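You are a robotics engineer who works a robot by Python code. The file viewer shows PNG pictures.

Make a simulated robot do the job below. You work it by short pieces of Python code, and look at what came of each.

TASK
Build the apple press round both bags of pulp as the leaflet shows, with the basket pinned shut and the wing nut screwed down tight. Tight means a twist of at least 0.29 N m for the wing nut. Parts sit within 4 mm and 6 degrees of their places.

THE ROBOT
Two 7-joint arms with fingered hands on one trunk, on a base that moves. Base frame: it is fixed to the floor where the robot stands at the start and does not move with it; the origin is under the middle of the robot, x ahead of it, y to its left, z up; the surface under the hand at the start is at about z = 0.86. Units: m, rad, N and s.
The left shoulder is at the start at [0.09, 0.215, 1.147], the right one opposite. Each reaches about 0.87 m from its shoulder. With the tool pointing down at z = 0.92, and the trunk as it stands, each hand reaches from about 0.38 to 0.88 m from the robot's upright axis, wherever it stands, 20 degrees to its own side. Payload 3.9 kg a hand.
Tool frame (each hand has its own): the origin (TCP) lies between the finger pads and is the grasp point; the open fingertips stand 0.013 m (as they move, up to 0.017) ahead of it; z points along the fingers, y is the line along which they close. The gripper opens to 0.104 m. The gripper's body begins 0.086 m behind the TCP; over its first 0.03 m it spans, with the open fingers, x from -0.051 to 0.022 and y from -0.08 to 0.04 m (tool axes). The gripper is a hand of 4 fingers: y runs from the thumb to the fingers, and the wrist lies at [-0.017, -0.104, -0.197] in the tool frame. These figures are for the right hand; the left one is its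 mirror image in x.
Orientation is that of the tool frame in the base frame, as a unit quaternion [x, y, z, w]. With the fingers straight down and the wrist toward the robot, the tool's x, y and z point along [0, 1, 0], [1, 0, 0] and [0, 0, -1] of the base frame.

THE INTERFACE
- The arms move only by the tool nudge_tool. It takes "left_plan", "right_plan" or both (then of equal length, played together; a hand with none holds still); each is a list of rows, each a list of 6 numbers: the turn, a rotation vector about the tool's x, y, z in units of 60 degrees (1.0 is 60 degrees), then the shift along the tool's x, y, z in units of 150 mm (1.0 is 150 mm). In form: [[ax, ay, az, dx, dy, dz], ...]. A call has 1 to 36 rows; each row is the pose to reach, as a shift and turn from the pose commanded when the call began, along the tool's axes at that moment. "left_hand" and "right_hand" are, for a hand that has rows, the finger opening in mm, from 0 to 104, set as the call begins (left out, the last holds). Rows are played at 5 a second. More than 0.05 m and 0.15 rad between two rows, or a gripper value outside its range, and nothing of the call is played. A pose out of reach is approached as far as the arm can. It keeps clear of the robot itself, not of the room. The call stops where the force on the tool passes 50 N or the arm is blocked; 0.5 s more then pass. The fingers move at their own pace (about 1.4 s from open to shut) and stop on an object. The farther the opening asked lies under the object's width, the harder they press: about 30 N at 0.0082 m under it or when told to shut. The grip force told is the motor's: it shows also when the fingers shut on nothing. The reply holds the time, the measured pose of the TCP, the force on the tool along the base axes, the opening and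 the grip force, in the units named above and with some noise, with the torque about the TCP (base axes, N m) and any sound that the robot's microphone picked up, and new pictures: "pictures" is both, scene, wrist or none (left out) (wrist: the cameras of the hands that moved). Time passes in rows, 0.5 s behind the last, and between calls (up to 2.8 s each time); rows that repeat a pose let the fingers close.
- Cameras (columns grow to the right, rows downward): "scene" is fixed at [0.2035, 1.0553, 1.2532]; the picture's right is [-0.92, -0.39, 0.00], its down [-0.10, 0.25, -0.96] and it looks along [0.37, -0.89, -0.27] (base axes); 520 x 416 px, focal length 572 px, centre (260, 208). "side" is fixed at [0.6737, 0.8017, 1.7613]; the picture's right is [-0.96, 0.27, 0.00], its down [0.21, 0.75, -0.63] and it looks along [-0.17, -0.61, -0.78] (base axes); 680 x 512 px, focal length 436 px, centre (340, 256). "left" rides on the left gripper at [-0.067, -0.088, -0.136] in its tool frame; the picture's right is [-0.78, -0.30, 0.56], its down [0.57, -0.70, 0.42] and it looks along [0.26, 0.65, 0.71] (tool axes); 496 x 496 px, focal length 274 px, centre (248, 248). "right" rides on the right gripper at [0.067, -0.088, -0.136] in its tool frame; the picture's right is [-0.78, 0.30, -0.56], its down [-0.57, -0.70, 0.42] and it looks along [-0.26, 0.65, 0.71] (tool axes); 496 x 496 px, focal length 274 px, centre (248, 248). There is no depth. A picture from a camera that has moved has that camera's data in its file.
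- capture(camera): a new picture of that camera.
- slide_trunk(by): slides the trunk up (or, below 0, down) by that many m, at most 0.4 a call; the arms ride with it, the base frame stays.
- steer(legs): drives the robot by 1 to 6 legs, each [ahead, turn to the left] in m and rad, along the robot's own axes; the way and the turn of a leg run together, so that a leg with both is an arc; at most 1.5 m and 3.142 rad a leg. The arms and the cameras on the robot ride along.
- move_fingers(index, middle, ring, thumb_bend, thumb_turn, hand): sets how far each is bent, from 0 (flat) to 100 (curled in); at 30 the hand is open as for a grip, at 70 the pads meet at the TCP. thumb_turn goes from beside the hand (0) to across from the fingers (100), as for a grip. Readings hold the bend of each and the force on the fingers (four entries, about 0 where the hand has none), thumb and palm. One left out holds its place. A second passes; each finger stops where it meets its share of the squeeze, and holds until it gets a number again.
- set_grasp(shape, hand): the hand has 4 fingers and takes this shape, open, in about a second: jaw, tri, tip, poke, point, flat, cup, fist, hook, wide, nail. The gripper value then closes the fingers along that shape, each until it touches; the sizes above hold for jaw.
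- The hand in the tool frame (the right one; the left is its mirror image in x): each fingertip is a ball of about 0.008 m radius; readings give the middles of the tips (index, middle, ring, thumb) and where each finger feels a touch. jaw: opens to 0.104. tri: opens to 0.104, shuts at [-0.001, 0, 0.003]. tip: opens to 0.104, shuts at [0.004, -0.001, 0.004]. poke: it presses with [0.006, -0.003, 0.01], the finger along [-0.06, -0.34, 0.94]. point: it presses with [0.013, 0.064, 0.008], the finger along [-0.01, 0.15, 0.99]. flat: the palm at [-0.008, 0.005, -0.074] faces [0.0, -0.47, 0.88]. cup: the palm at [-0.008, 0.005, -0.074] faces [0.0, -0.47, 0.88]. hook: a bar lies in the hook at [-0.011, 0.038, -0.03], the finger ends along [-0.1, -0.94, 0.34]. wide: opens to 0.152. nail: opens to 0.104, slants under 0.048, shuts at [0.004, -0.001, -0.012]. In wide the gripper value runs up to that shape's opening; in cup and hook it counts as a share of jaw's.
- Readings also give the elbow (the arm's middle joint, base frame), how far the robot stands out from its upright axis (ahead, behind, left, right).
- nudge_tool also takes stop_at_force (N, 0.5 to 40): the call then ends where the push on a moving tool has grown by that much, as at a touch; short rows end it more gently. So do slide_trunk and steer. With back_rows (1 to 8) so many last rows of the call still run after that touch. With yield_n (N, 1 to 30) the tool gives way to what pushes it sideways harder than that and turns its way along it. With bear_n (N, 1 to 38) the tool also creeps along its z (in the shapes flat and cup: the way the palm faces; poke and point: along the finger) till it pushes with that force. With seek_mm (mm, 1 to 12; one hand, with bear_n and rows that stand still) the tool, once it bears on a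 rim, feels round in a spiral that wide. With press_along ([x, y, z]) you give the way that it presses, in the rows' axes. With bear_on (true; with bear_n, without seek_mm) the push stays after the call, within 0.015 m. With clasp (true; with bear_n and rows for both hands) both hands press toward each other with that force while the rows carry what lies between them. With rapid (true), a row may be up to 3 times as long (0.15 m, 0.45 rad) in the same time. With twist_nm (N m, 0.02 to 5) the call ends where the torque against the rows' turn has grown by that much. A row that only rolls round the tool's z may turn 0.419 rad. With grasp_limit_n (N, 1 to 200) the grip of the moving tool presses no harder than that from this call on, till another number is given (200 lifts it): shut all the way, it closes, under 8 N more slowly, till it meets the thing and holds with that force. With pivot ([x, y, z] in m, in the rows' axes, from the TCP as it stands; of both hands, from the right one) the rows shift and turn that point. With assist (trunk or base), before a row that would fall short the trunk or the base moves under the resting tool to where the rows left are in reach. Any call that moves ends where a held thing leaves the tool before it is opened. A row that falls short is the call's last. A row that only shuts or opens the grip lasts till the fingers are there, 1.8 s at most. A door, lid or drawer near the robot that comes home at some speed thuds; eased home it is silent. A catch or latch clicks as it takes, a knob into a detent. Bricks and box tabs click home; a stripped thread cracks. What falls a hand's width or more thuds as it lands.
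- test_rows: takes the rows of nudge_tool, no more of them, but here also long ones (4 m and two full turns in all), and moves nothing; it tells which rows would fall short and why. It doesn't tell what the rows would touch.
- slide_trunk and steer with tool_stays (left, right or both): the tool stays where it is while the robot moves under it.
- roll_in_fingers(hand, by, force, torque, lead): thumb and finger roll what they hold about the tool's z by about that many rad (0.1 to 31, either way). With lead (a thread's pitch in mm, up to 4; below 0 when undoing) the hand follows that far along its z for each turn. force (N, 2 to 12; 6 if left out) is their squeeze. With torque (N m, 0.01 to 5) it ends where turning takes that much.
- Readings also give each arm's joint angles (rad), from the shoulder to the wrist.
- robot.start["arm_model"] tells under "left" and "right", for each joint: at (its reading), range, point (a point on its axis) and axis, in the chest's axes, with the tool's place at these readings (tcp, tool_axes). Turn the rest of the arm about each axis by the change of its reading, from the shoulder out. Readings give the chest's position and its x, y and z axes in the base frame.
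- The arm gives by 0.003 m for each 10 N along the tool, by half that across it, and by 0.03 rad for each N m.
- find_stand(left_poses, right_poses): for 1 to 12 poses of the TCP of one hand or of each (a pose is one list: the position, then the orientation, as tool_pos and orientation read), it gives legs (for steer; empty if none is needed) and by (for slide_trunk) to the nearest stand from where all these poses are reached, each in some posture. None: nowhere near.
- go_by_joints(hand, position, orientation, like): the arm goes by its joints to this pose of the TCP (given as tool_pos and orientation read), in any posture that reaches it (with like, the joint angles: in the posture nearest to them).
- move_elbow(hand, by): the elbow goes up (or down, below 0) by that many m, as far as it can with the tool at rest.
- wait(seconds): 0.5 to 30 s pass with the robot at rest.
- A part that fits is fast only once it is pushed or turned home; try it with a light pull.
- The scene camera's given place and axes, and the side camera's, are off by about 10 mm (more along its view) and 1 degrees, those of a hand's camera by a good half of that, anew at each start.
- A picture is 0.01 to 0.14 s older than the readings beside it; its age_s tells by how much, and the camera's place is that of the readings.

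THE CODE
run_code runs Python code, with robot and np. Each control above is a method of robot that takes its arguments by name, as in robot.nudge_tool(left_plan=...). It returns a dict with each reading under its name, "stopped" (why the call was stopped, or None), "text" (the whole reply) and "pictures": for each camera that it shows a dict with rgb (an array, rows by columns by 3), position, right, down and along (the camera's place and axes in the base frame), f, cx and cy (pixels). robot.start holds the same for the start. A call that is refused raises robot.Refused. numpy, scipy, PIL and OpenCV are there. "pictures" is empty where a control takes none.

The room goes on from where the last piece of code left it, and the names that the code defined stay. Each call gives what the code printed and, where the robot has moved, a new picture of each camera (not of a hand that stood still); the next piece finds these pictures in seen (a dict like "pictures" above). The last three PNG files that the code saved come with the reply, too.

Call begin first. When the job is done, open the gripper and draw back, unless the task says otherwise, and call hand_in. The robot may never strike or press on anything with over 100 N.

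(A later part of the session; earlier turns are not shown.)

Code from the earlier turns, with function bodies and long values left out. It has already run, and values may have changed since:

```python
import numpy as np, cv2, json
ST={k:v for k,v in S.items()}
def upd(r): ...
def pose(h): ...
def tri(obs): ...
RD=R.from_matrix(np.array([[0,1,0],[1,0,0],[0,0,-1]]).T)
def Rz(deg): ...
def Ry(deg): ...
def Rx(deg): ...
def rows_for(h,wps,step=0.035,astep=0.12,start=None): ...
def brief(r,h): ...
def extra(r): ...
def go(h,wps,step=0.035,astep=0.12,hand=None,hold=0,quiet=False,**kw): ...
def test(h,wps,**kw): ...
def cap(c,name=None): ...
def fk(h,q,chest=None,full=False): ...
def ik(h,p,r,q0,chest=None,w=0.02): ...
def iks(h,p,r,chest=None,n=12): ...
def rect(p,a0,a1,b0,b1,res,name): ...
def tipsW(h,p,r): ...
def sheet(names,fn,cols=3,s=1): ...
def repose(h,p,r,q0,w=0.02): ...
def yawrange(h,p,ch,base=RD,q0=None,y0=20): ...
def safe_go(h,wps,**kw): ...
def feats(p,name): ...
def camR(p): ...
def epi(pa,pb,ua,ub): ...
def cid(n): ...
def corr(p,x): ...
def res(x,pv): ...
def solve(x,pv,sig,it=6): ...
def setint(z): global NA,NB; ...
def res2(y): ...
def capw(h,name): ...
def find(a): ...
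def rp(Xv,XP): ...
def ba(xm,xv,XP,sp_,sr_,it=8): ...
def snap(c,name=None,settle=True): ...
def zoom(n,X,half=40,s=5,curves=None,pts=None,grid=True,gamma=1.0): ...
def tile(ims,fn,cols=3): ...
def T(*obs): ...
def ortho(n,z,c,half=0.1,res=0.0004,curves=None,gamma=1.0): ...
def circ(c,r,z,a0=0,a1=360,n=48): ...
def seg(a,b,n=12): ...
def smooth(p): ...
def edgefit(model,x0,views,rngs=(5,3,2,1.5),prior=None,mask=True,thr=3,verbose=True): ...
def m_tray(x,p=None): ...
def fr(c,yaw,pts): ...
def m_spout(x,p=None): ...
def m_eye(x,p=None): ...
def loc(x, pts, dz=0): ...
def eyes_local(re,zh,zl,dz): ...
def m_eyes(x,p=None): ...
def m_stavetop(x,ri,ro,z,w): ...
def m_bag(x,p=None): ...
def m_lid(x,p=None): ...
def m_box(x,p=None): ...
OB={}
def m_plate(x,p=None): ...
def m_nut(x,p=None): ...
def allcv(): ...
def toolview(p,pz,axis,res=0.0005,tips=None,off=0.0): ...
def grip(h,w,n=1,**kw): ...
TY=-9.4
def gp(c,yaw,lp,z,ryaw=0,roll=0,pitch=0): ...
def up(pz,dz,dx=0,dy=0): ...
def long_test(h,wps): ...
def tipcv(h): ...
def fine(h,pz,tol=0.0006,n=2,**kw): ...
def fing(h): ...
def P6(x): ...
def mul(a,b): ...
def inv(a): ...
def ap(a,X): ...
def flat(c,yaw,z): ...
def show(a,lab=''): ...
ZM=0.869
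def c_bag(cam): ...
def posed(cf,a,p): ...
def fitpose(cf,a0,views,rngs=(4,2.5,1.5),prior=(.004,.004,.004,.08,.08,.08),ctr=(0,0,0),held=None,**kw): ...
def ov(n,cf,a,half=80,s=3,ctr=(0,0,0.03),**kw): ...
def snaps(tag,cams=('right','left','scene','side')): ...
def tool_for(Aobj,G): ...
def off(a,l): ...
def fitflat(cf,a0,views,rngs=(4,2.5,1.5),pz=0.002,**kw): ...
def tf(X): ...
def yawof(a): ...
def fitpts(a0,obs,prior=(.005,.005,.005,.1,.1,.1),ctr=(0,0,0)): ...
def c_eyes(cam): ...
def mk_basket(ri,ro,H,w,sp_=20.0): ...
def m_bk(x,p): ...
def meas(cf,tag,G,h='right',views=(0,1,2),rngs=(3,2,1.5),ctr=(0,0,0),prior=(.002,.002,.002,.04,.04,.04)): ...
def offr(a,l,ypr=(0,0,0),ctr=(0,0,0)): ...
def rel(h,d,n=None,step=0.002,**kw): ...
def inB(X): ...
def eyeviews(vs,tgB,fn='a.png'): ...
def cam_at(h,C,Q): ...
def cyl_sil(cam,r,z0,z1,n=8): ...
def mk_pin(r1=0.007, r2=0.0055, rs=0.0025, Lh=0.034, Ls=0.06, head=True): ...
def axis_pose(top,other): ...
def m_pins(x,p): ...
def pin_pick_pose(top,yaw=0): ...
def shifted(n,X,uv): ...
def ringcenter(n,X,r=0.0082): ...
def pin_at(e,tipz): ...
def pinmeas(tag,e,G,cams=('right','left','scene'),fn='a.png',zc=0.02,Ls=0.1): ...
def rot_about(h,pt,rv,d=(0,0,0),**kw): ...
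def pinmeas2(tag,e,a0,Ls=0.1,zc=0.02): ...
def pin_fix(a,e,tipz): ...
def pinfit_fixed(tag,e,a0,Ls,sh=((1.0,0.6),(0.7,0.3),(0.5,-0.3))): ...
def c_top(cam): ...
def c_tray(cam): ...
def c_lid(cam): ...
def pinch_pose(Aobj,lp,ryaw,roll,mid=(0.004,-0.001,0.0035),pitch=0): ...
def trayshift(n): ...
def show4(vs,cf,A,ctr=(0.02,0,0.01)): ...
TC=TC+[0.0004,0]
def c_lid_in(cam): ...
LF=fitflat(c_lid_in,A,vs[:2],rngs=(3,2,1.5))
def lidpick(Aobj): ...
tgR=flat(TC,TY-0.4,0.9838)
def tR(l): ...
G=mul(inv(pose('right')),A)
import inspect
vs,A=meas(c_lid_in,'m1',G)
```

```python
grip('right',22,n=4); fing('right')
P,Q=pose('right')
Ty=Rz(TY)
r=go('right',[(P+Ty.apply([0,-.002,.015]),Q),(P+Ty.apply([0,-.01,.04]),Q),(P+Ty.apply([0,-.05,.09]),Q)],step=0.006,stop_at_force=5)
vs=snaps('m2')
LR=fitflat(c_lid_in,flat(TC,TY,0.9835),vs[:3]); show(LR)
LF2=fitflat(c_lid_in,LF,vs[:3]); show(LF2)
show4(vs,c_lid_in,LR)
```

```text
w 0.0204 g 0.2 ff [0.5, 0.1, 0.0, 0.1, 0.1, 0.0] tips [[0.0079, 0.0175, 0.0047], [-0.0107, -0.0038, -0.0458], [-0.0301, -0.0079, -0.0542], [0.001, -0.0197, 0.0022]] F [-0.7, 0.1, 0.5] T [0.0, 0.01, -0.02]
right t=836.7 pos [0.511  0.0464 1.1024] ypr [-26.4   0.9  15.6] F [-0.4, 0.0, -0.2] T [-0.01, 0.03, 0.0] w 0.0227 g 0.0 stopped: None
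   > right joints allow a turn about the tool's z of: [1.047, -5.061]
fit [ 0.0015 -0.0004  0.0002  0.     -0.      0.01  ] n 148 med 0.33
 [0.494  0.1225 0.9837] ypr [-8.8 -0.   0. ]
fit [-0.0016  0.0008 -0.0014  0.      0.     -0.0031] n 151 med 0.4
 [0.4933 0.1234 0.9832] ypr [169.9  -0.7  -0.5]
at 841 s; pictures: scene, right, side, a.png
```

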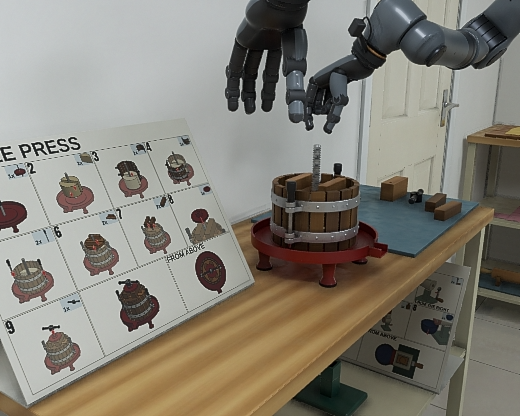

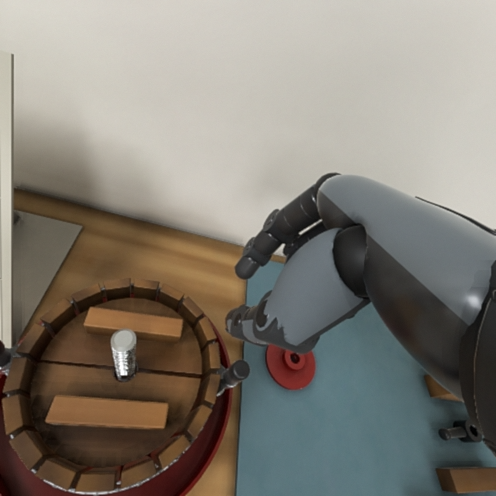

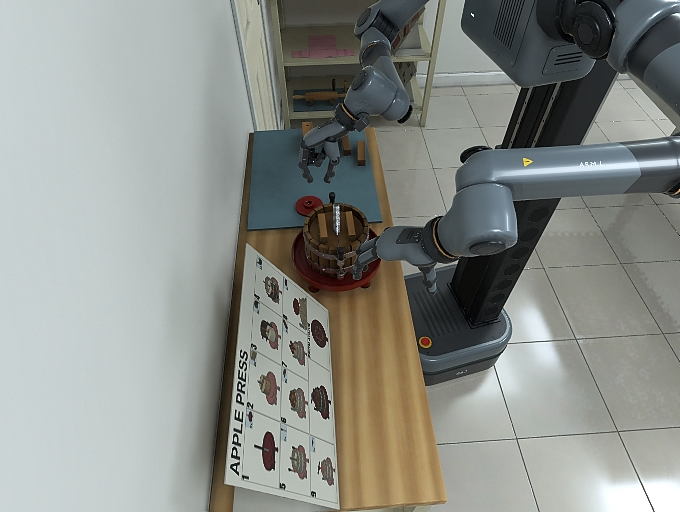

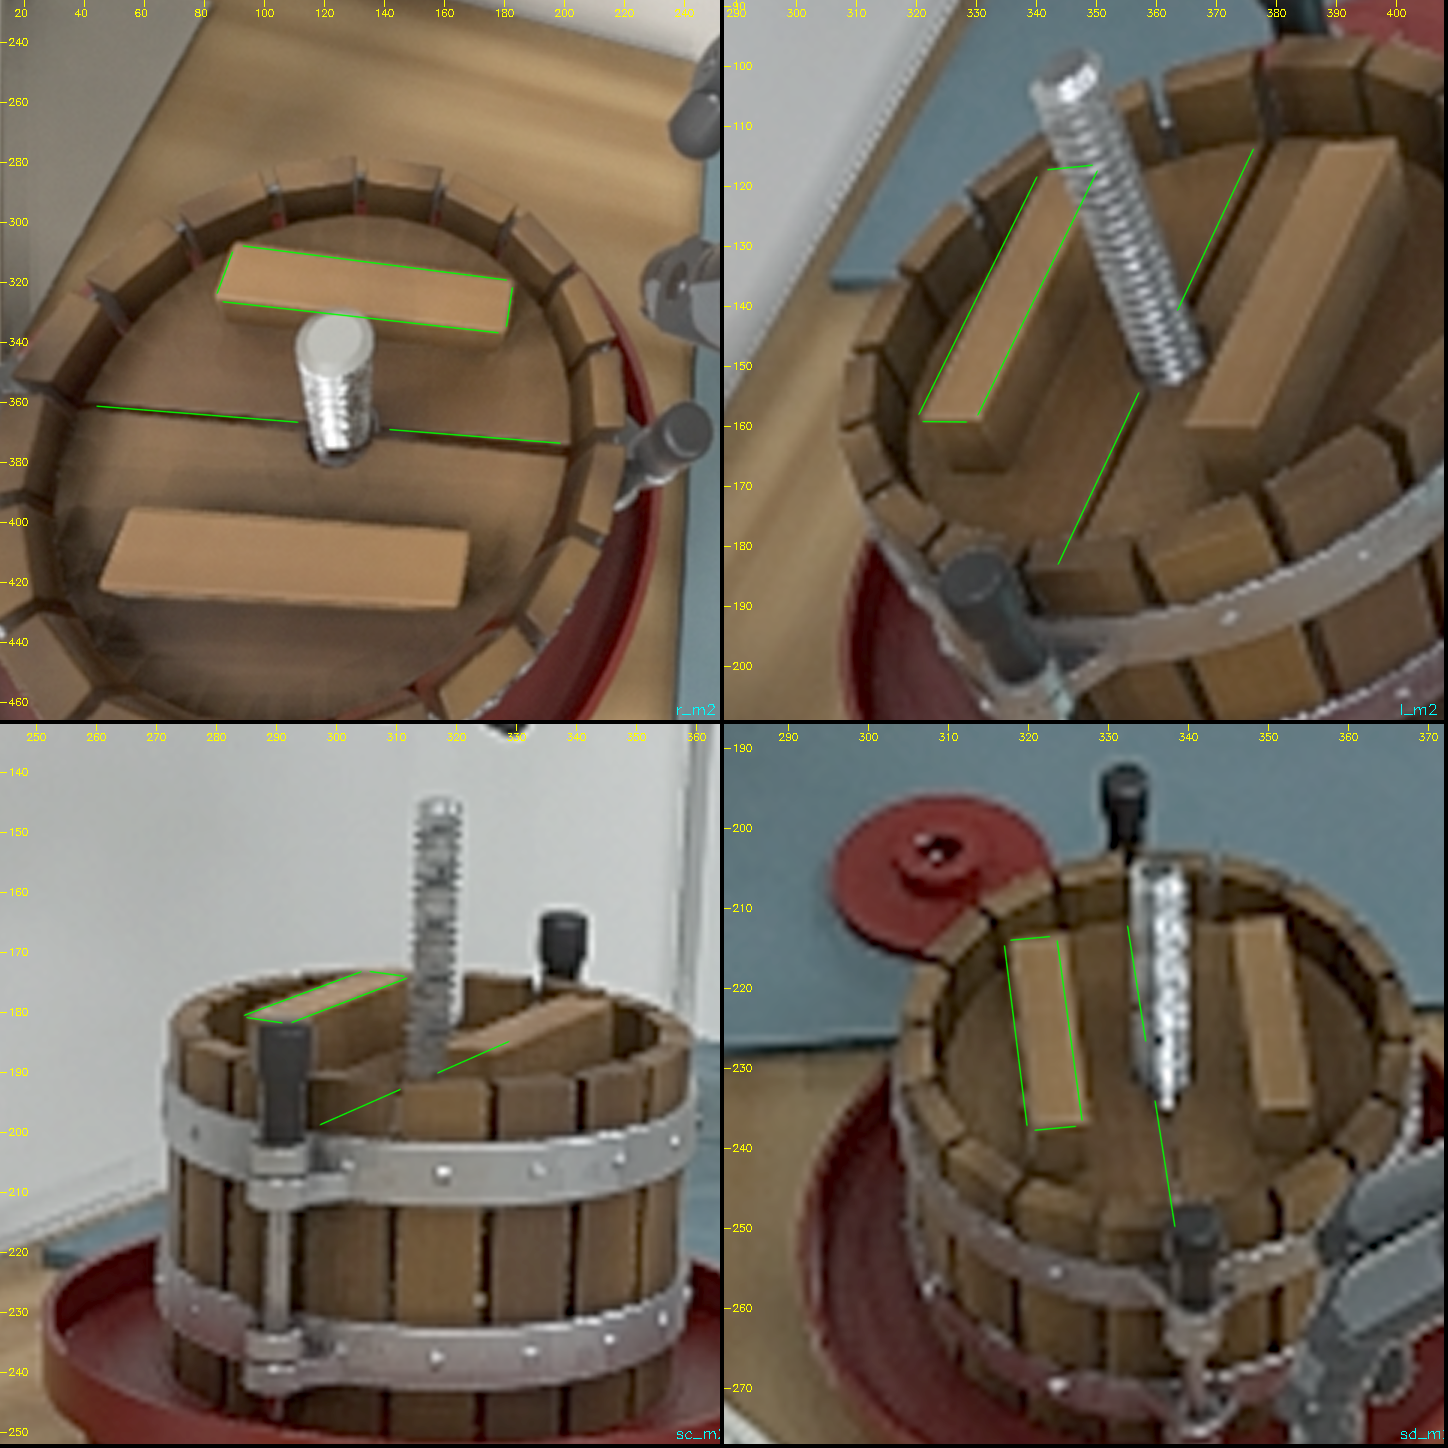

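```python
print(OB)
B1=flat((0.3336,-0.3426),-8,ZM); B2=flat((0.2987,-0.2795),-16.6,ZM)
P,Q=pose('right')
w1=(np.array([0.45,-0.12,1.10]),Rz(10)*RD)
w2=(np.array([0.3336,-0.3426,1.00]),Rz(82)*RD)
long_test('right',[w1,w2,up(w2,-0.118)])
long_test('right',[w1,w2,(np.array([0.2987,-0.2795,0.95]),Rz(73.4)*RD),(np.array([0.2987,-0.2795,0.882]),Rz(73.4)*RD)])
```

```text
{'bag1': array([ 0.3107, -0.1205, -0.0063,  0.0597,  0.0113,  0.9368]), 'bag2': array([ 0.448 , -0.2416, -0.0111,  0.0601,  0.0118,  0.9372]), 'lid1': array([ 0.3931, -0.0831, -0.0109,  0.0635,  0.8834,  0.0243,  0.0399,  0.0378,  0.905 ]), 'lid2': array([ 0.365 , -0.2252, -0.011 ,  0.0635,  0.8834,  0.0244,  0.0403,  0.0379,  0.9047]), 'blk1': array([ 0.3336, -0.3426, -0.008 ,  0.0125,  0.0499,  0.8938]), 'blk2': array([ 0.2987, -0.2795, -0.0166,  0.0123,  0.0498,  0.8944]), 'plate': array([ 0.5132, -0.0997,  0.0399,  0.8764,  0.0161,  0.8875,  0.0071]), 'nut': array([ 0.3862, -0.3798, -0.0031,  0.0149,  0.8919,  0.0068,  0.0053,  0.8833]), 'stand': array([ 0.4457, -0.3989, -0.0111,  0.0172,  0.0502,  0.9136])}
6 every row is in reach
7 every row is in reach
at 844 s; pictures: scene, side
```

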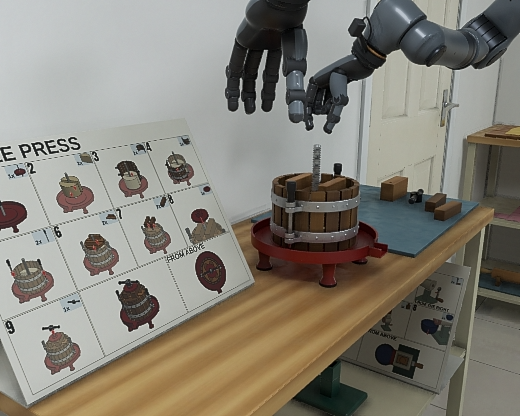

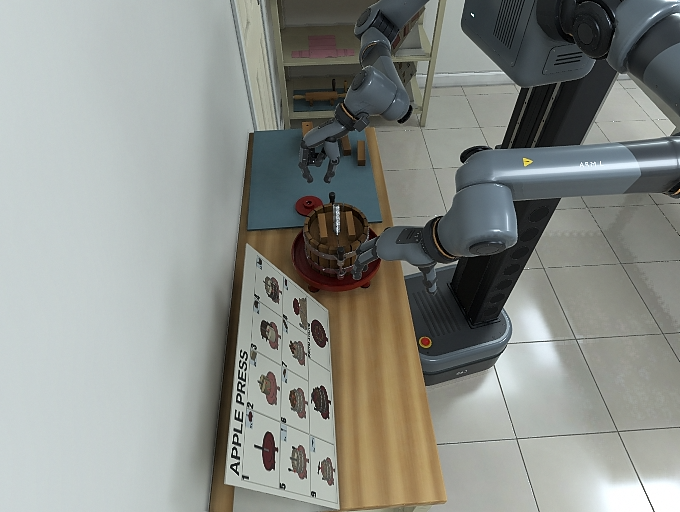

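```python
def c_box(hx,hy,h):
    def cf(cam):
        out=[]
        vis={'+x':cam[0]>hx,'-x':cam[0]<-hx,'+y':cam[1]>hy,'-y':cam[1]<-hy,'t':cam[2]>h,'b':cam[2]<0}
        e=0.002
        for s,k in((1,'+x'),(-1,'-x')):
            out.append(seg([s*hx,-hy+e,h],[s*hx,hy-e,h],20) if vis[k] or vis['t'] else None)
            out.append(seg([s*hx,-hy+e,0],[s*hx,hy-e,0],20) if vis[k] or vis['b'] else None)
        for s,k in((1,'+y'),(-1,'-y')):
            out.append(seg([-hx+e,s*hy,h],[hx-e,s*hy,h],10) if vis[k] or vis['t'] else None)
            out.append(seg([-hx+e,s*hy,0],[hx-e,s*hy,0],10) if vis[k] or vis['b'] else None)
        for sx,kx in((1,'+x'),(-1,'-x')):
            for sy,ky in((1,'+y'),(-1,'-y')):
                out.append(seg([sx*hx,sy*hy,e],[sx*hx,sy*hy,h-e],10) if vis[kx] or vis[ky] else None)
        return out
    return cf
c_blk=c_box(0.0125,0.05,0.025)
go('right',[w1])
upd(robot.set_grasp(shape='wide',hand='right'))
w2=(np.array([0.2987,-0.2795,0.97]),Rz(73.4)*RD)
go('right',[w2],hand=124)
fing('right')
vs=snaps('n1',('right','scene','side'))
B2=fitflat(c_blk,B2,vs[:2],pz=0.0005); show(B2)
B1=fitflat(c_blk,B1,vs[:2],pz=0.0005); show(B1)
tile([ov(vs[0],c_blk,B2,120,3,ctr=(0,0,0.01)),ov(vs[0],c_blk,B1,120,3,ctr=(0,0,0.01)),ov(vs[1],c_blk,B2,45,8,ctr=(0,0,0.03)),ov(vs[2],c_blk,B2,45,8,ctr=(0,0,0.03))],'a.png',2)
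```

```text
right t=847.5 pos [ 0.4478 -0.1186  1.1016] ypr [ 9.8  0.1 -0.2] F [-0.5, 0.2, -0.2] T [0.02, 0.0, 0.03] w 0.0223 g 0.1 stopped: None
   > right joints allow a turn about the tool's z of: [1.047, -1.047]
right t=851.7 pos [ 0.3003 -0.2817  0.9696] ypr [73.8 -0.1  0. ] F [-0.2, 0.0, 0.0] T [-0.01, 0.02, -0.01] w 0.1248 g 0.0 stopped: None
   > right joints allow a turn about the tool's z of: [0.175, -4.363]
  w 0.1248 g 0.0 ff [0.0, 0.0, 0.0, 0.1, 0.0, 0.1] tips [[0.0128, 0.0684, -0.0029], [-0.0111, 0.0702, -0.0024], [-0.0357, 0.0702, -0.0051], [-0.0002, -0.0709, -0.0038]] F [-0.2, 0.0, 0.0] T [-0.01, 0.02, -0.01]
fit [-0.0005 -0.0003  0.0012 -0.     -0.     -0.0055] n 234 med 0.27
 [ 0.2981 -0.2796  0.8702] ypr [-16.9  -0.   -0. ]
fit [-0.0006  0.0003  0.0011  0.     -0.     -0.0017] n 155 med 0.27
 [ 0.3331 -0.3422  0.8701] ypr [-8.1 -0.   0. ]
at 855 s; pictures: scene, right, side, a.png
```

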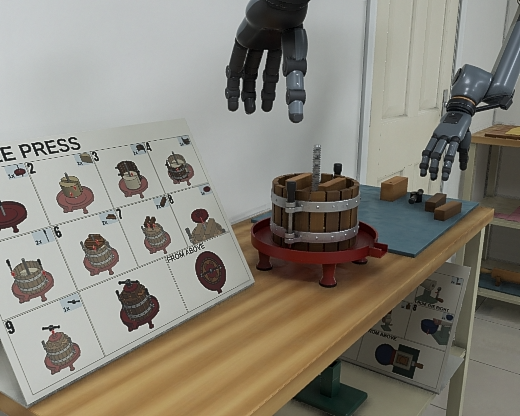

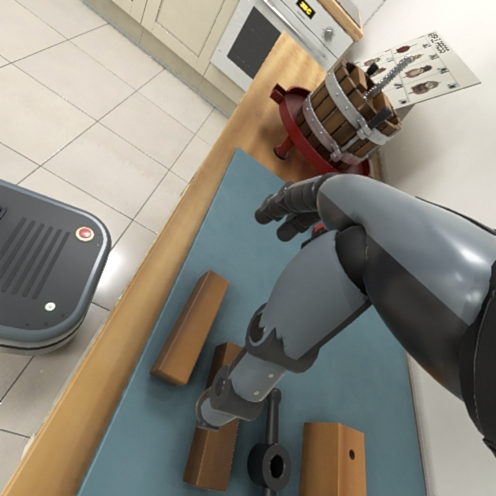

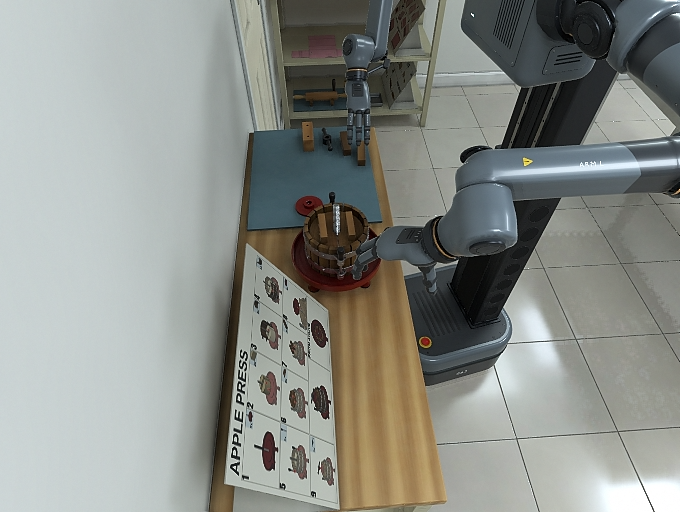

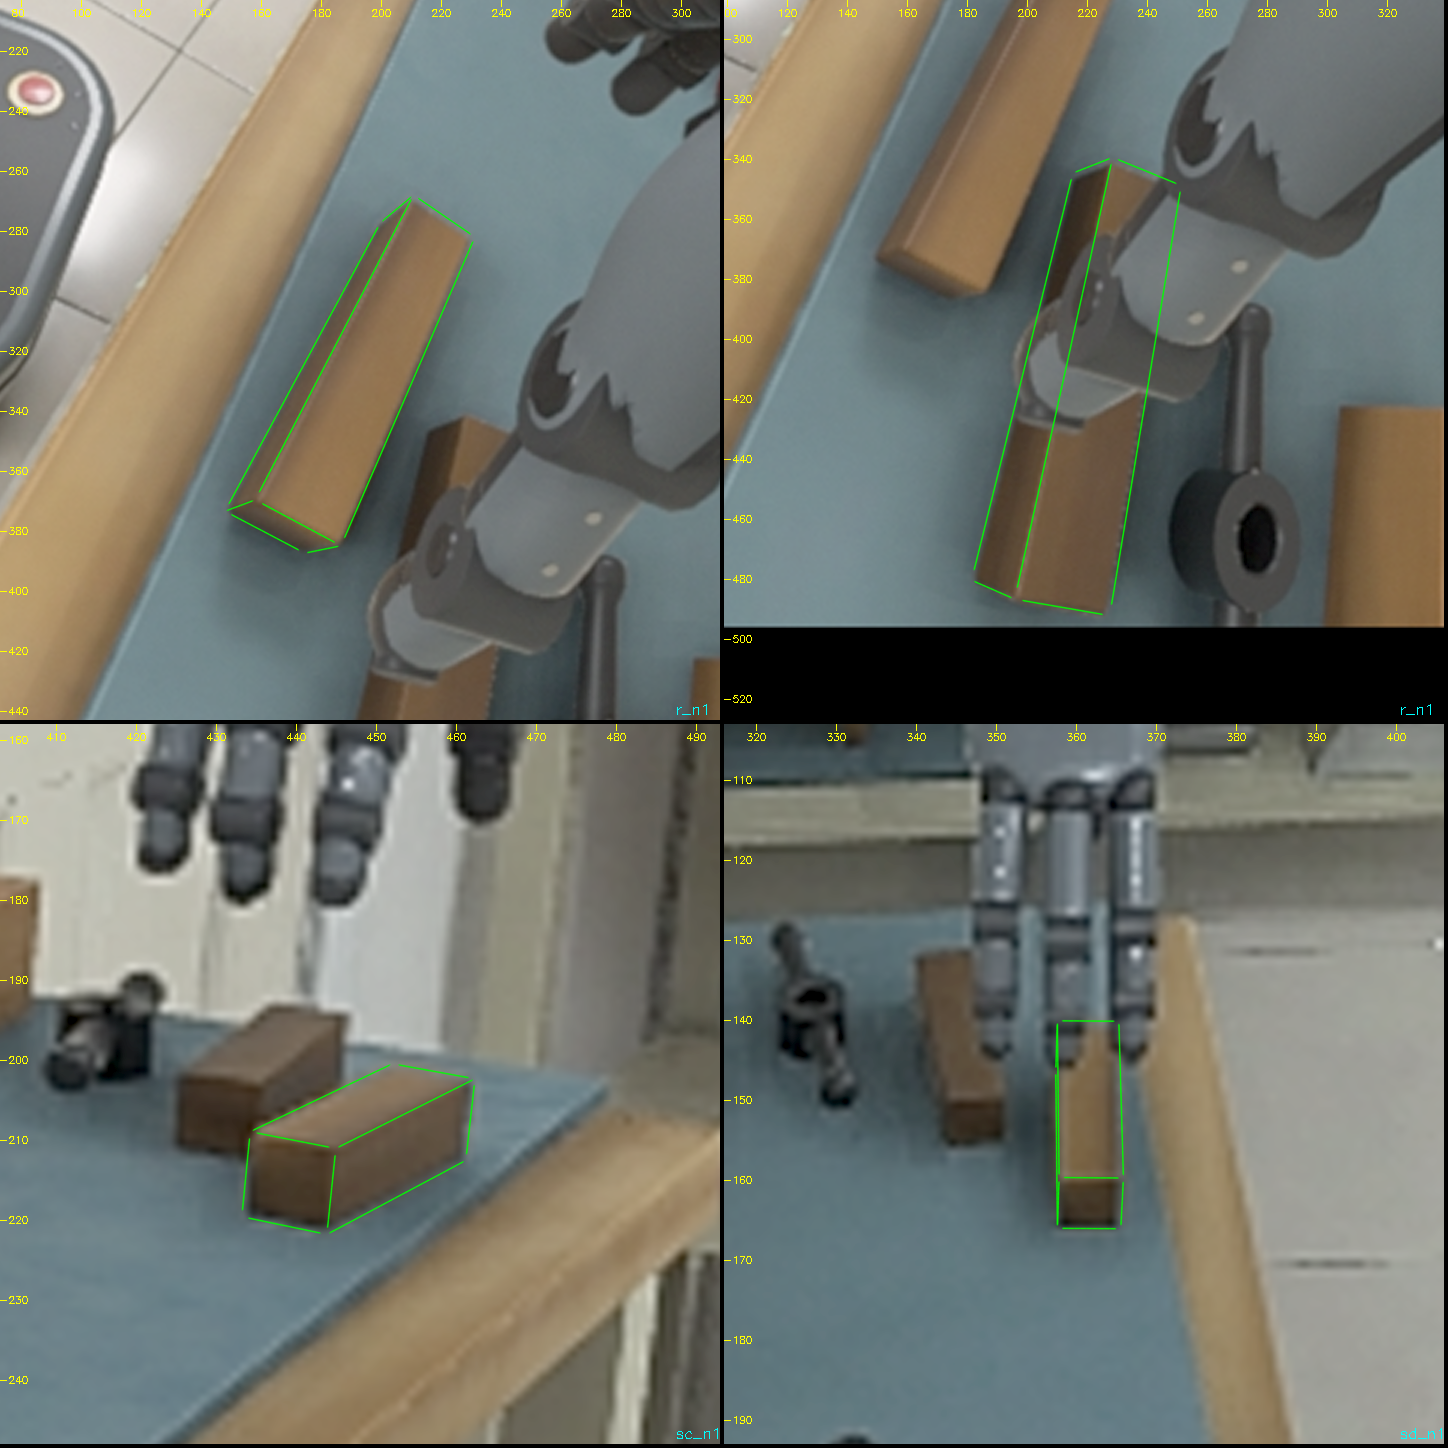

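```python
c_blk=c_box(0.0122,0.0498,0.0245)
B2=flat((0.2984,-0.2796),-16.8,0.8695); B1=flat((0.3333,-0.3424),-8.1,0.8695)
def blk_tool(B): 
    Q=B[1]*Rz(90)*RD
    return ap(B,np.array([0,0,0.0145]))-Q.apply([0.0005,0,0.001]),Q
g=blk_tool(B2)
go('right',[up(g,0.03)],hand=116)
go('right',[g],step=0.005,stop_at_force=4)
fing('right')
P,Q=pose('right'); print('err',g[0]-P)
vs=snaps('n2',('right','scene','side'))
Bn=fitflat(c_blk,B2,vs[:2],pz=0.0003); show(Bn); print('in tool',ap(inv(pose('right')),ap(Bn,np.array([[0,.05,.0145],[0,-.05,.0145]]))))
tile([ov(vs[0],c_blk,Bn,120,3,ctr=(0,0,0.01)),ov(vs[1],c_blk,Bn,45,8,ctr=(0,0,0.03)),ov(vs[2],c_blk,Bn,45,8,ctr=(0,0,0.03))],'a.png',2)
```

```text
right t=858.0 pos [ 0.2982 -0.2812  0.916 ] ypr [73.2 -0.1 -0.1] F [1.2, 0.4, -0.4] T [0.0, -0.04, 0.02] w 0.1159 g 0.1 stopped: None
   > right joints allow a turn about the tool's z of: [1.92, -4.363]
right t=860.2 pos [ 0.2992 -0.279   0.8839] ypr [73.2 -0.1 -0.1] F [0.3, 1.6, 0.5] T [0.0, 0.03, 0.01] w 0.114 g 0.0 stopped: None
   > right joints allow a turn about the tool's z of: [1.745, -4.363]
  w 0.114 g 0.0 ff [0.0, 0.1, 0.0, 0.0, 0.1, 0.1] tips [[0.0128, 0.0653, 0.0001], [-0.0116, 0.0655, 0.0003], [-0.0356, 0.0661, -0.0031], [0.0, -0.066, -0.0028]] F [0.3, 1.6, 0.5] T [0.0, 0.03, 0.01]
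err [-0.0003 -0.0007  0.0011]
fit [-0.0011  0.0036  0.0025 -0.     -0.      0.0039] n 143 med 0.25
 [ 0.2984 -0.2759  0.872 ] ypr [-16.6  -0.   -0. ]
in tool [[ 0.0019  0.053  -0.0022]
 [ 0.0016 -0.047  -0.0024]]
at 864 s; pictures: scene, right, side, a.png
```

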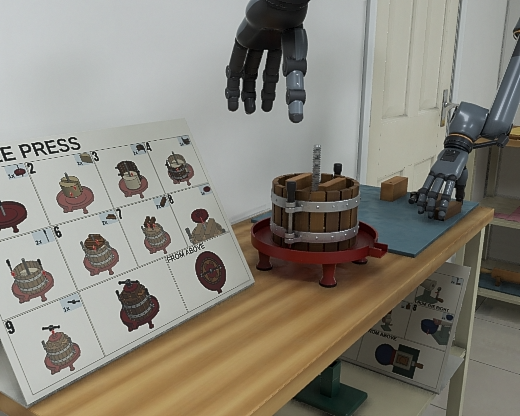

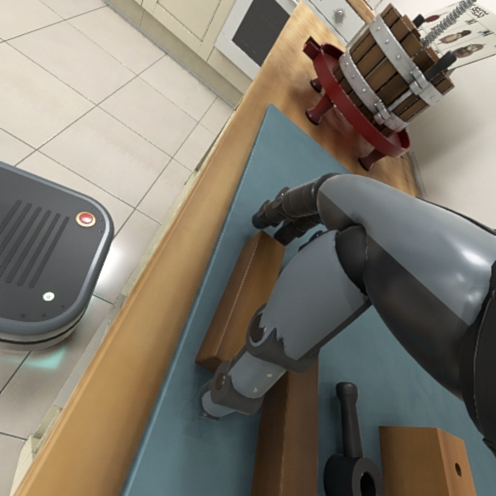

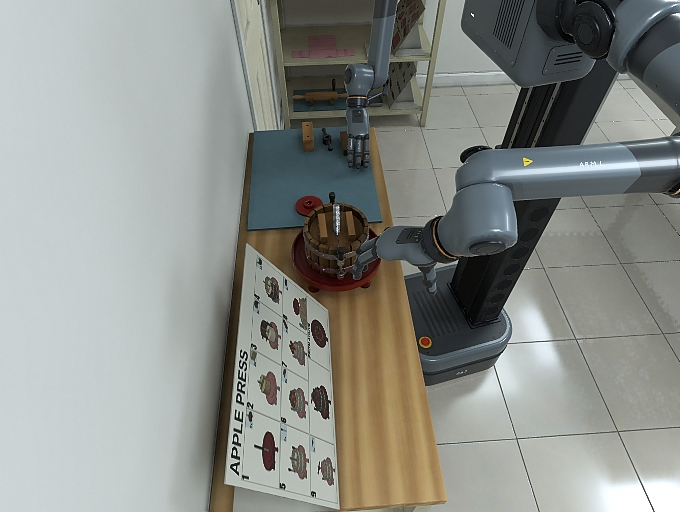

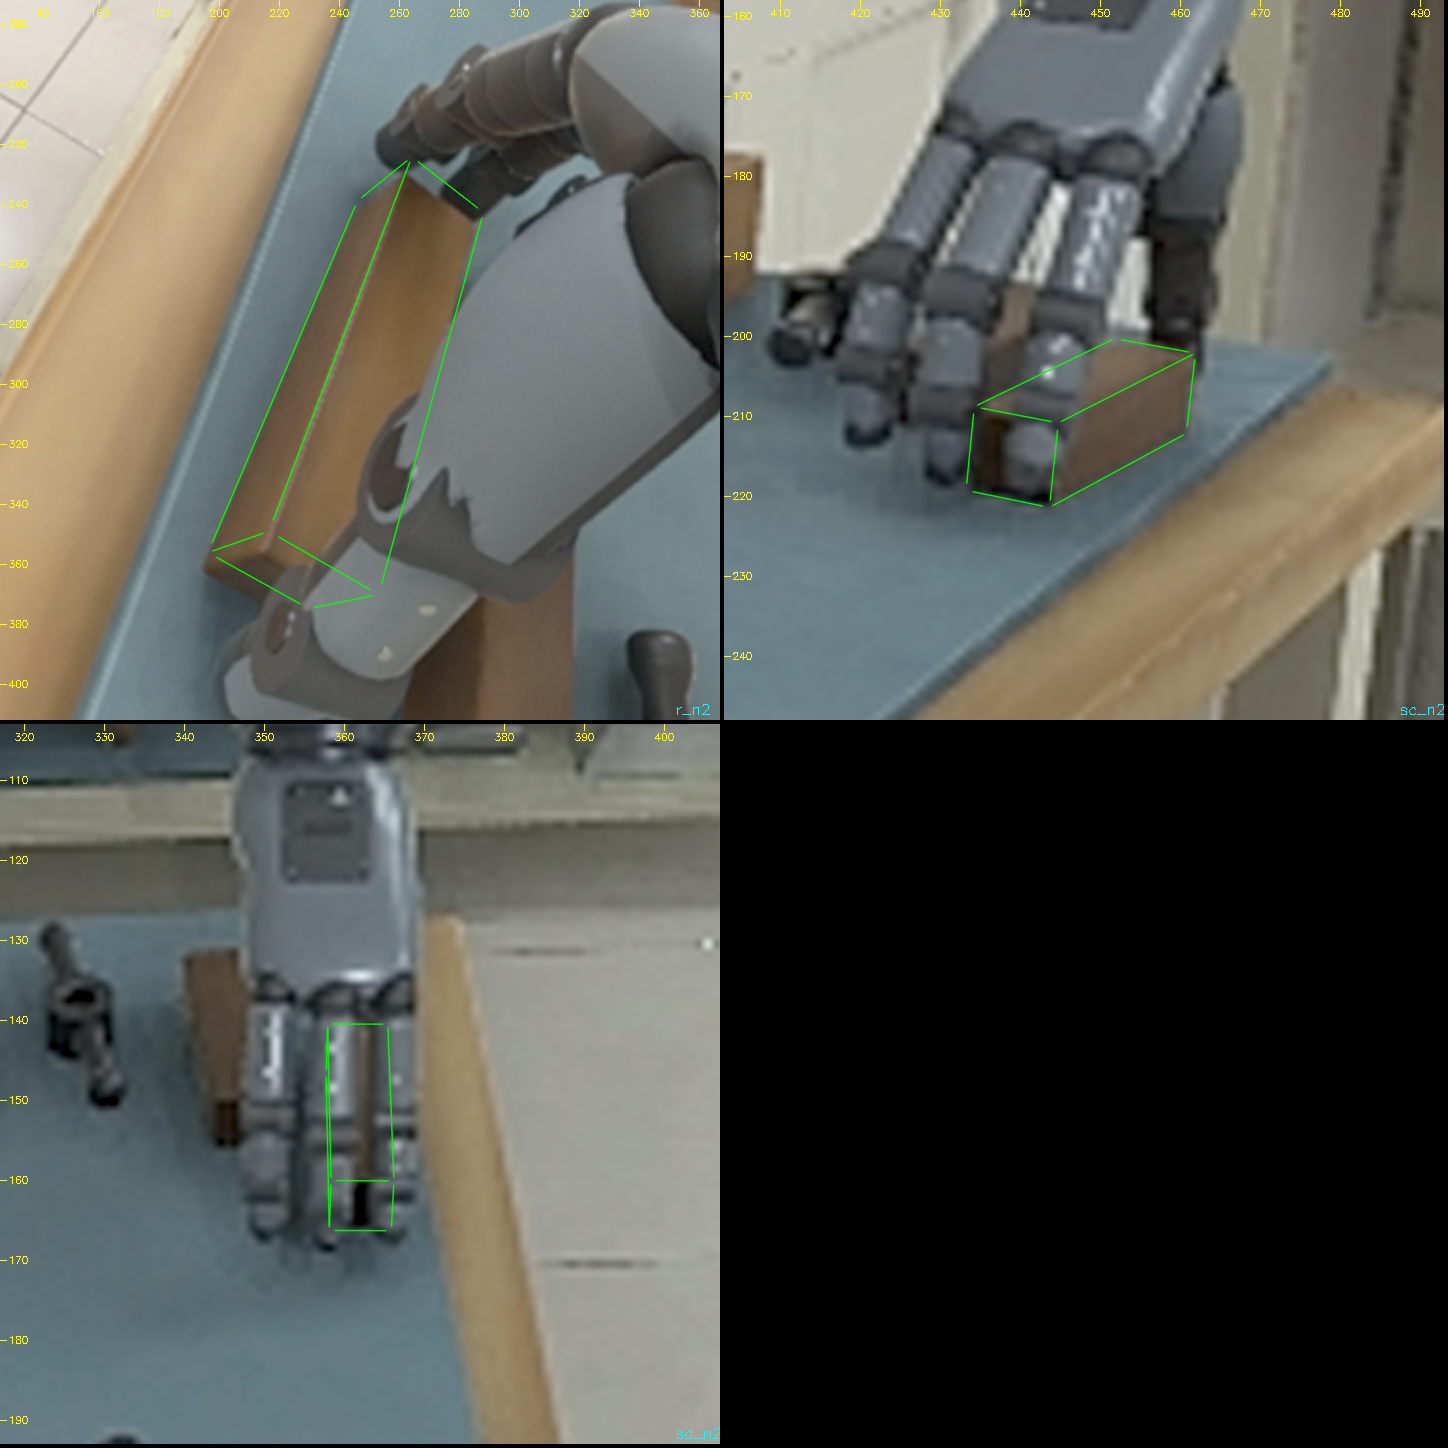

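```python
grip('right',92,n=8,grasp_limit_n=14); fing('right')
G=mul(inv(pose('right')),B2)
r=rel('right',[0,0,0.02],step=0.005); fing('right')
vs=snaps('n3',('right','scene','side'))
A0=mul(pose('right'),G)
A=fitpose(c_blk,A0,vs[:2],rngs=(3,2,1.5),prior=(.001,.001,.001,.03,.03,.03),mask=False); show(A0); show(A)
tile([ov(vs[0],c_blk,A,120,3,ctr=(0,0,0.01)),ov(vs[1],c_blk,A,45,8,ctr=(0,0,0.03)),ov(vs[2],c_blk,A,45,8,ctr=(0,0,0.03))],'a.png',2)
```

```text
w 0.0925 g 12.2 ff [10.2, 3.5, 0.0, 0.0, 14.3, 0.1] tips [[0.0121, 0.0574, 0.0031], [-0.0106, 0.0565, 0.0045], [-0.0343, 0.0499, -0.0007], [0.0, -0.0581, 0.0022]] F [-0.3, -1.4, 4.0] T [0.06, 0.03, 0.01]
right t=870.0 pos [ 0.2994 -0.2802  0.9054] ypr [73.1  0.4  0.2] F [0.6, 0.2, -0.4] T [-0.01, -0.01, 0.01] w 0.0982 g 14.3 stopped: None
   > right joints allow a turn about the tool's z of: [1.92, -4.363]
  w 0.0982 g 14.3 ff [11.0, 3.6, 0.0, 0.0, 14.5, 0.0] tips [[0.0117, 0.0563, 0.0039], [-0.0106, 0.0565, 0.0045], [-0.0343, 0.0499, -0.0007], [0.0, -0.0581, 0.0022]] F [0.6, 0.2, -0.4] T [-0.01, -0.01, 0.01]
fit [ 0.0003 -0.0009  0.0019  0.0012 -0.0316 -0.004 ] n 154 med 0.36
 [ 0.297  -0.2798  0.8893] ypr [-16.8   0.    0.1]
 [ 0.297  -0.2808  0.8912] ypr [-17.   -1.8   0.2]
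at 873 s; pictures: scene, right, side, a.png
```

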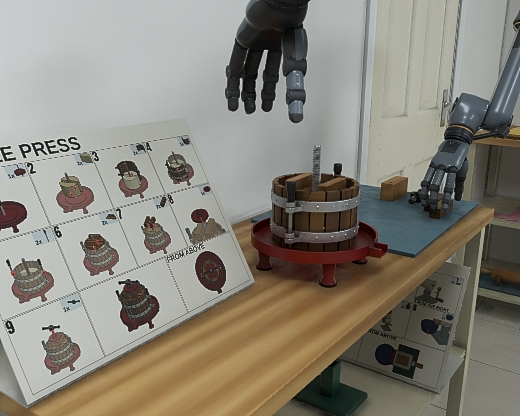

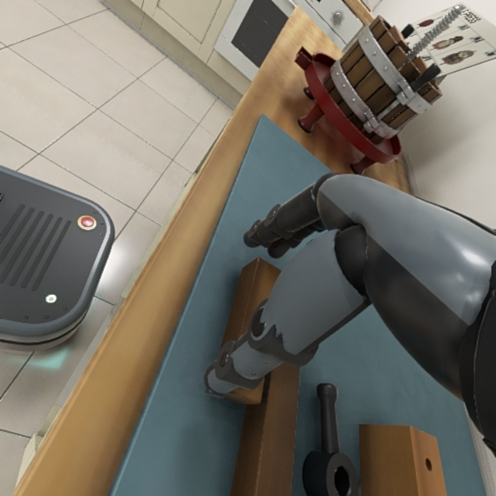

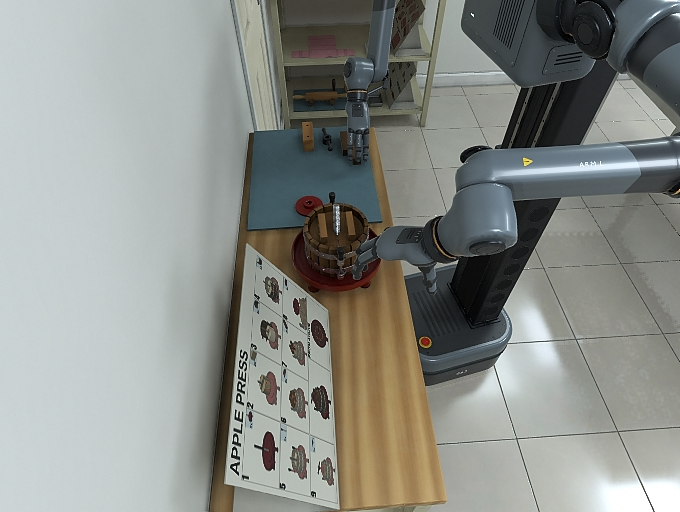

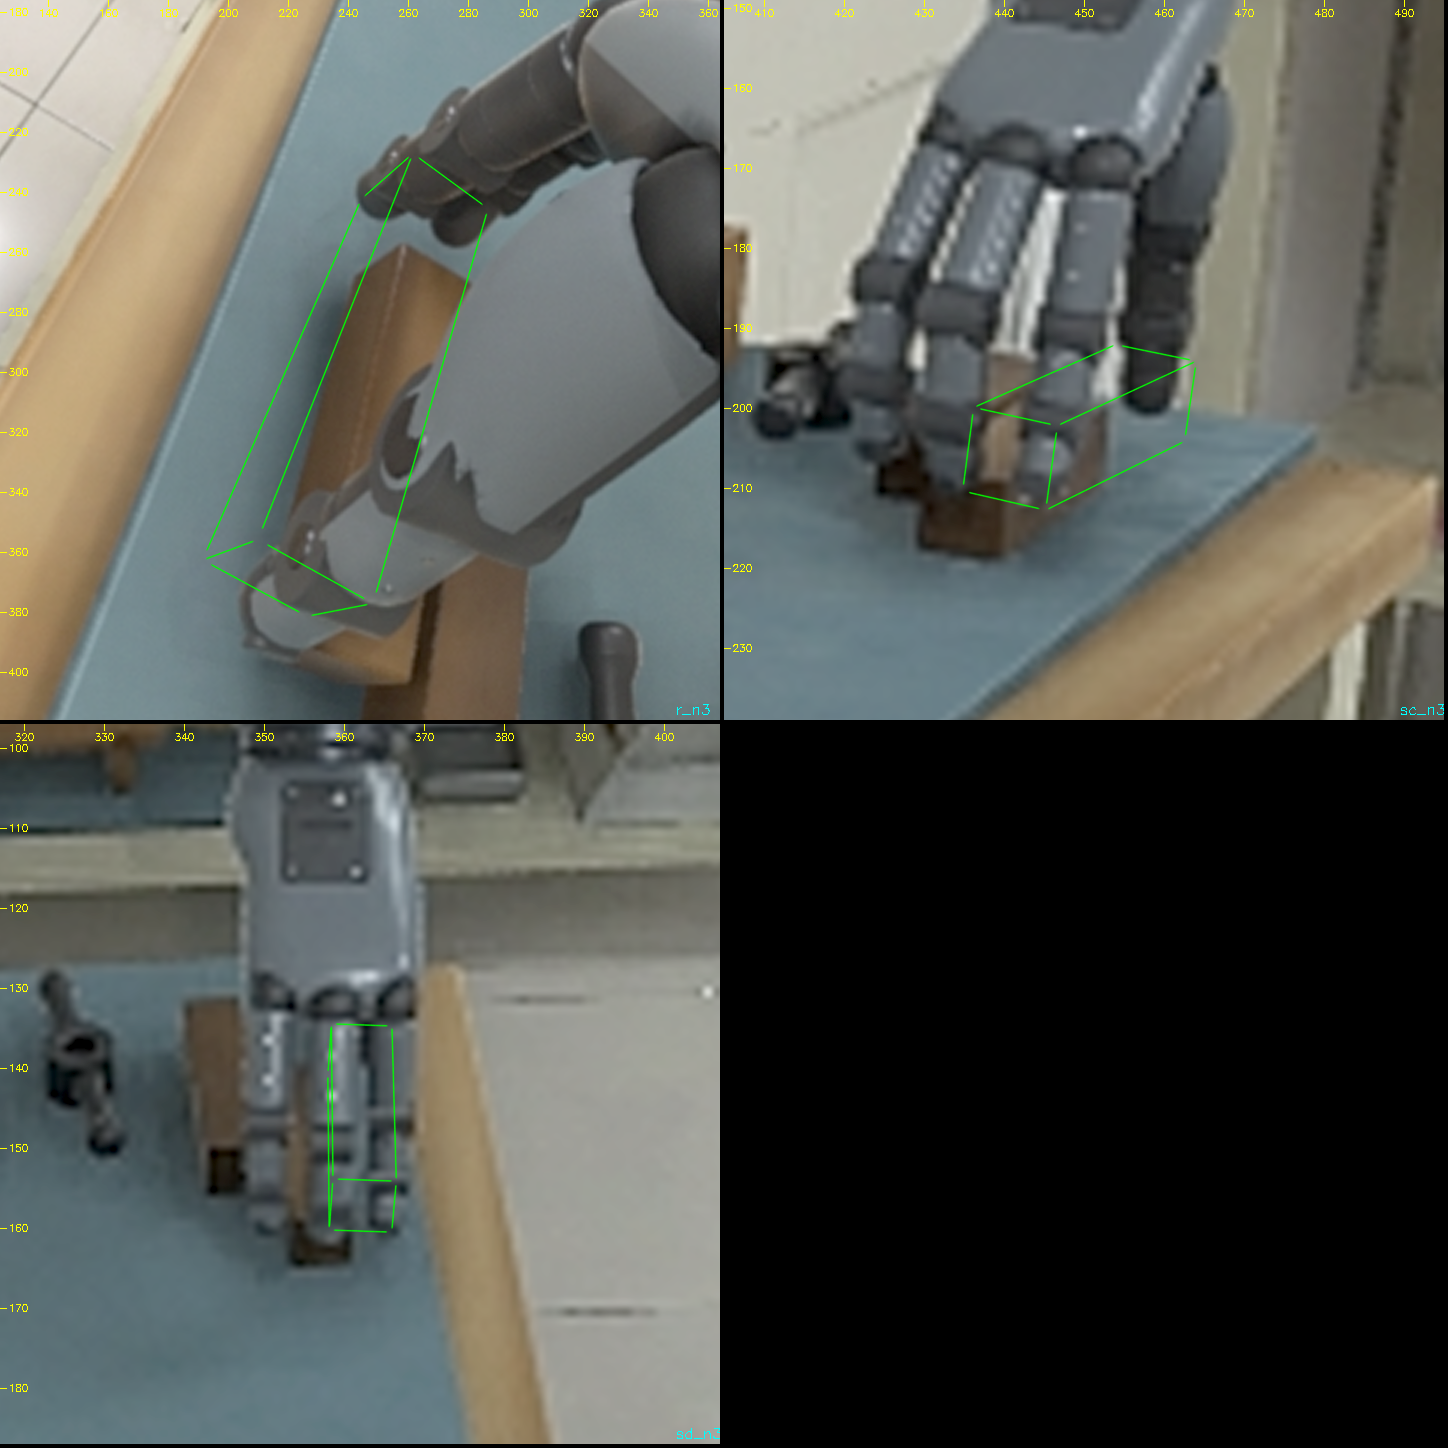

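```python
fing('right')
print(ST.keys() if isinstance(ST,dict) else type(ST))
r=upd(robot.wait(seconds=0.5)); print(r['text'])
```

```text
w 0.0903 g 0.1 ff [0.0, 0.1, 0.0, 0.0, 0.0, 0.0] tips [[0.0096, 0.0414, 0.007], [-0.01, 0.0488, 0.004], [-0.0343, 0.0499, -0.0007], [0.0023, -0.0386, 0.0058]] F [0.3, -0.9, 0.9] T [-0.02, 0.04, 0.0]
dict_keys(['stopped', 'text', 'time', 'left_tool_pos', 'left_orientation', 'left_ft_force', 'left_ft_torque', 'left_width', 'left_grasp_force', 'left_shape', 'left_bend', 'left_finger forces', 'left_fingertips', 'left_joint angles', 'left_elbow', 'right_tool_pos', 'right_orientation', 'right_ft_force', 'right_ft_torque', 'right_width', 'right_grasp_force', 'right_shape', 'right_bend', 'right_finger forces', 'right_fingertips', 'right_joint angles', 'right_elbow', 'trunk travel left (down, up)', 'robot x, y, heading', 'stands out', 'chest position', 'chest axes', 'pictures', 'arm_model', "left joints allow a turn about the tool's z of", 'left hand out of reach, approached as far as the arm can', "right joints allow a turn about the tool's z of", 'left_mean force', 'right_mean force', 'right_touch', 'stopped in row 6 (right hand)', 'stopped in row 7 (right hand)', 'stopped in row 4 (right hand)', 'stopped in row 10 (right hand)', 'stopped in row 9 (right hand)', 'stopped in row 28 (right hand)', 'stopped in row 14 (right hand)'])
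time: 876.0
left_tool_pos: [0.4588, 0.399, 1.1693]
left_orientation: [0.924, 0.381, -0.001, -0.001]
left_ft_force: [-0.2, -0.6, -0.5]
left_mean force: [0.11, -0.49, -0.01]
left_ft_torque: [0.01, -0.02, -0.04]
left_width: 0.0946
left_grasp_force: 0.1
left_shape: jaw
left_bend: [31.0, 30.0, 30.0, 35.0, 98.0]
left_finger forces: [0.0, 0.0, 0.0, 0.1, 0.0, 0.0]
left_fingertips: [[-0.012, 0.0592, 0.0034], [0.0112, 0.0589, 0.0037], [0.0346, 0.0605, 0.0009], [0.0005, -0.0598, 0.0008]]
left_joint angles: [-0.342, 1.461, 0.141, 2.019, 1.759, -0.88, -0.602]
left_elbow: [0.0516, 0.5134, 1.4377]
right_tool_pos: [0.2993, -0.2802, 0.9053]
right_orientation: [0.147, 0.989, -0.002, -0.002]
right_ft_force: [-0.5, -0.1, -0.2]
right_mean force: [-0.06, -0.42, 0.28]
right_ft_torque: [0.03, 0.02, -0.02]
right_width: 0.0921
right_grasp_force: 0.0
right_shape: wide
right_bend: [35.0, 34.0, 35.0, 36.0, 98.0]
right_finger forces: [0.0, 0.0, 0.0, 0.0, 0.1, 0.0]
right_fingertips: [[0.0107, 0.0492, 0.0061], [-0.011, 0.0538, 0.0041], [-0.0345, 0.0537, 0.0001], [0.0, -0.0551, 0.0026]]
right_joint angles: [0.442, 1.389, -1.689, 1.787, 0.047, 0.208, 0.494]
right_elbow: [0.1436, -0.5, 1.3985]
trunk travel left (down, up): [-0.917, 0.023]
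robot x, y, heading: [-0.002, -0.0031, -0.001]
stands out: [0.541, 0.235, 0.577, 0.566]
chest position: [0.0001, 0.0009, 1.4642]
chest axes: [[1.0, 0.0, -0.0001], [0.0, 1.0, 0.0], [0.0001, 0.0, 1.0]]
at 876 s; pictures: scene, side
```

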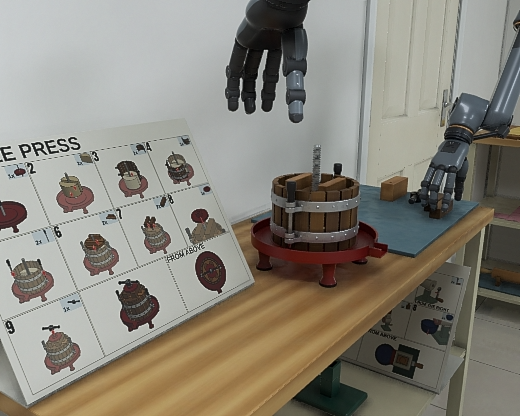

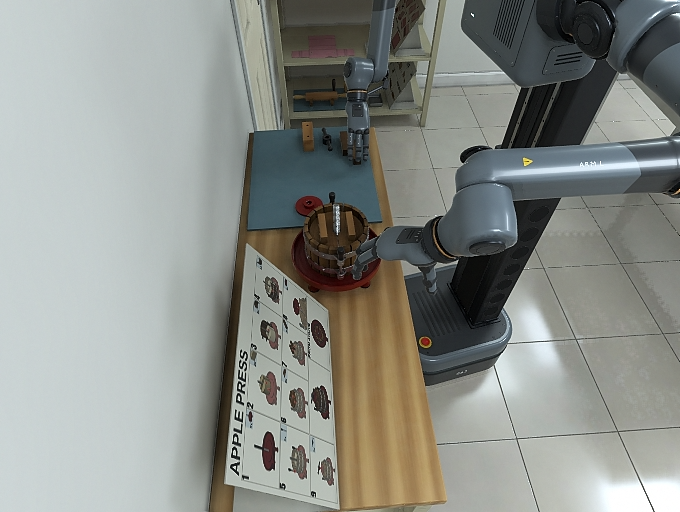

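```python
P,Q=pose('right')
go('right',[(P+[0,0,0.07],Q)],hand=116,step=0.02)
go('right',[(np.array([0.335,-0.36,0.99]),Rz(-10)*RD)])
vs=snaps('n4',('right','scene','side'))
tile([ortho(vs[0],0.894,(0.33,-0.32),half=0.11,res=0.0003,gamma=.8),zoom(vs[1],[0.33,-0.32,0.89],45,8),zoom(vs[2],[0.33,-0.32,0.89],45,8)],'a.png',2)
```

```text
right t=879.7 pos [ 0.2994 -0.2797  0.9747] ypr [73.1  0.4  0.2] F [0.2, -0.1, -0.8] T [0.01, -0.04, 0.02] w 0.1122 g 0.0 stopped: None
   > right joints allow a turn about the tool's z of: [0.175, -4.363]
right t=883.2 pos [ 0.3353 -0.36    0.99  ] ypr [-10.1  -0.2   0.3] F [-0.1, -0.1, 0.2] T [0.01, -0.02, -0.02] w 0.1122 g 0.0 stopped: None
   > right joints allow a turn about the tool's z of: [2.269, -0.873]
at 887 s; pictures: scene, right, side, a.png
```

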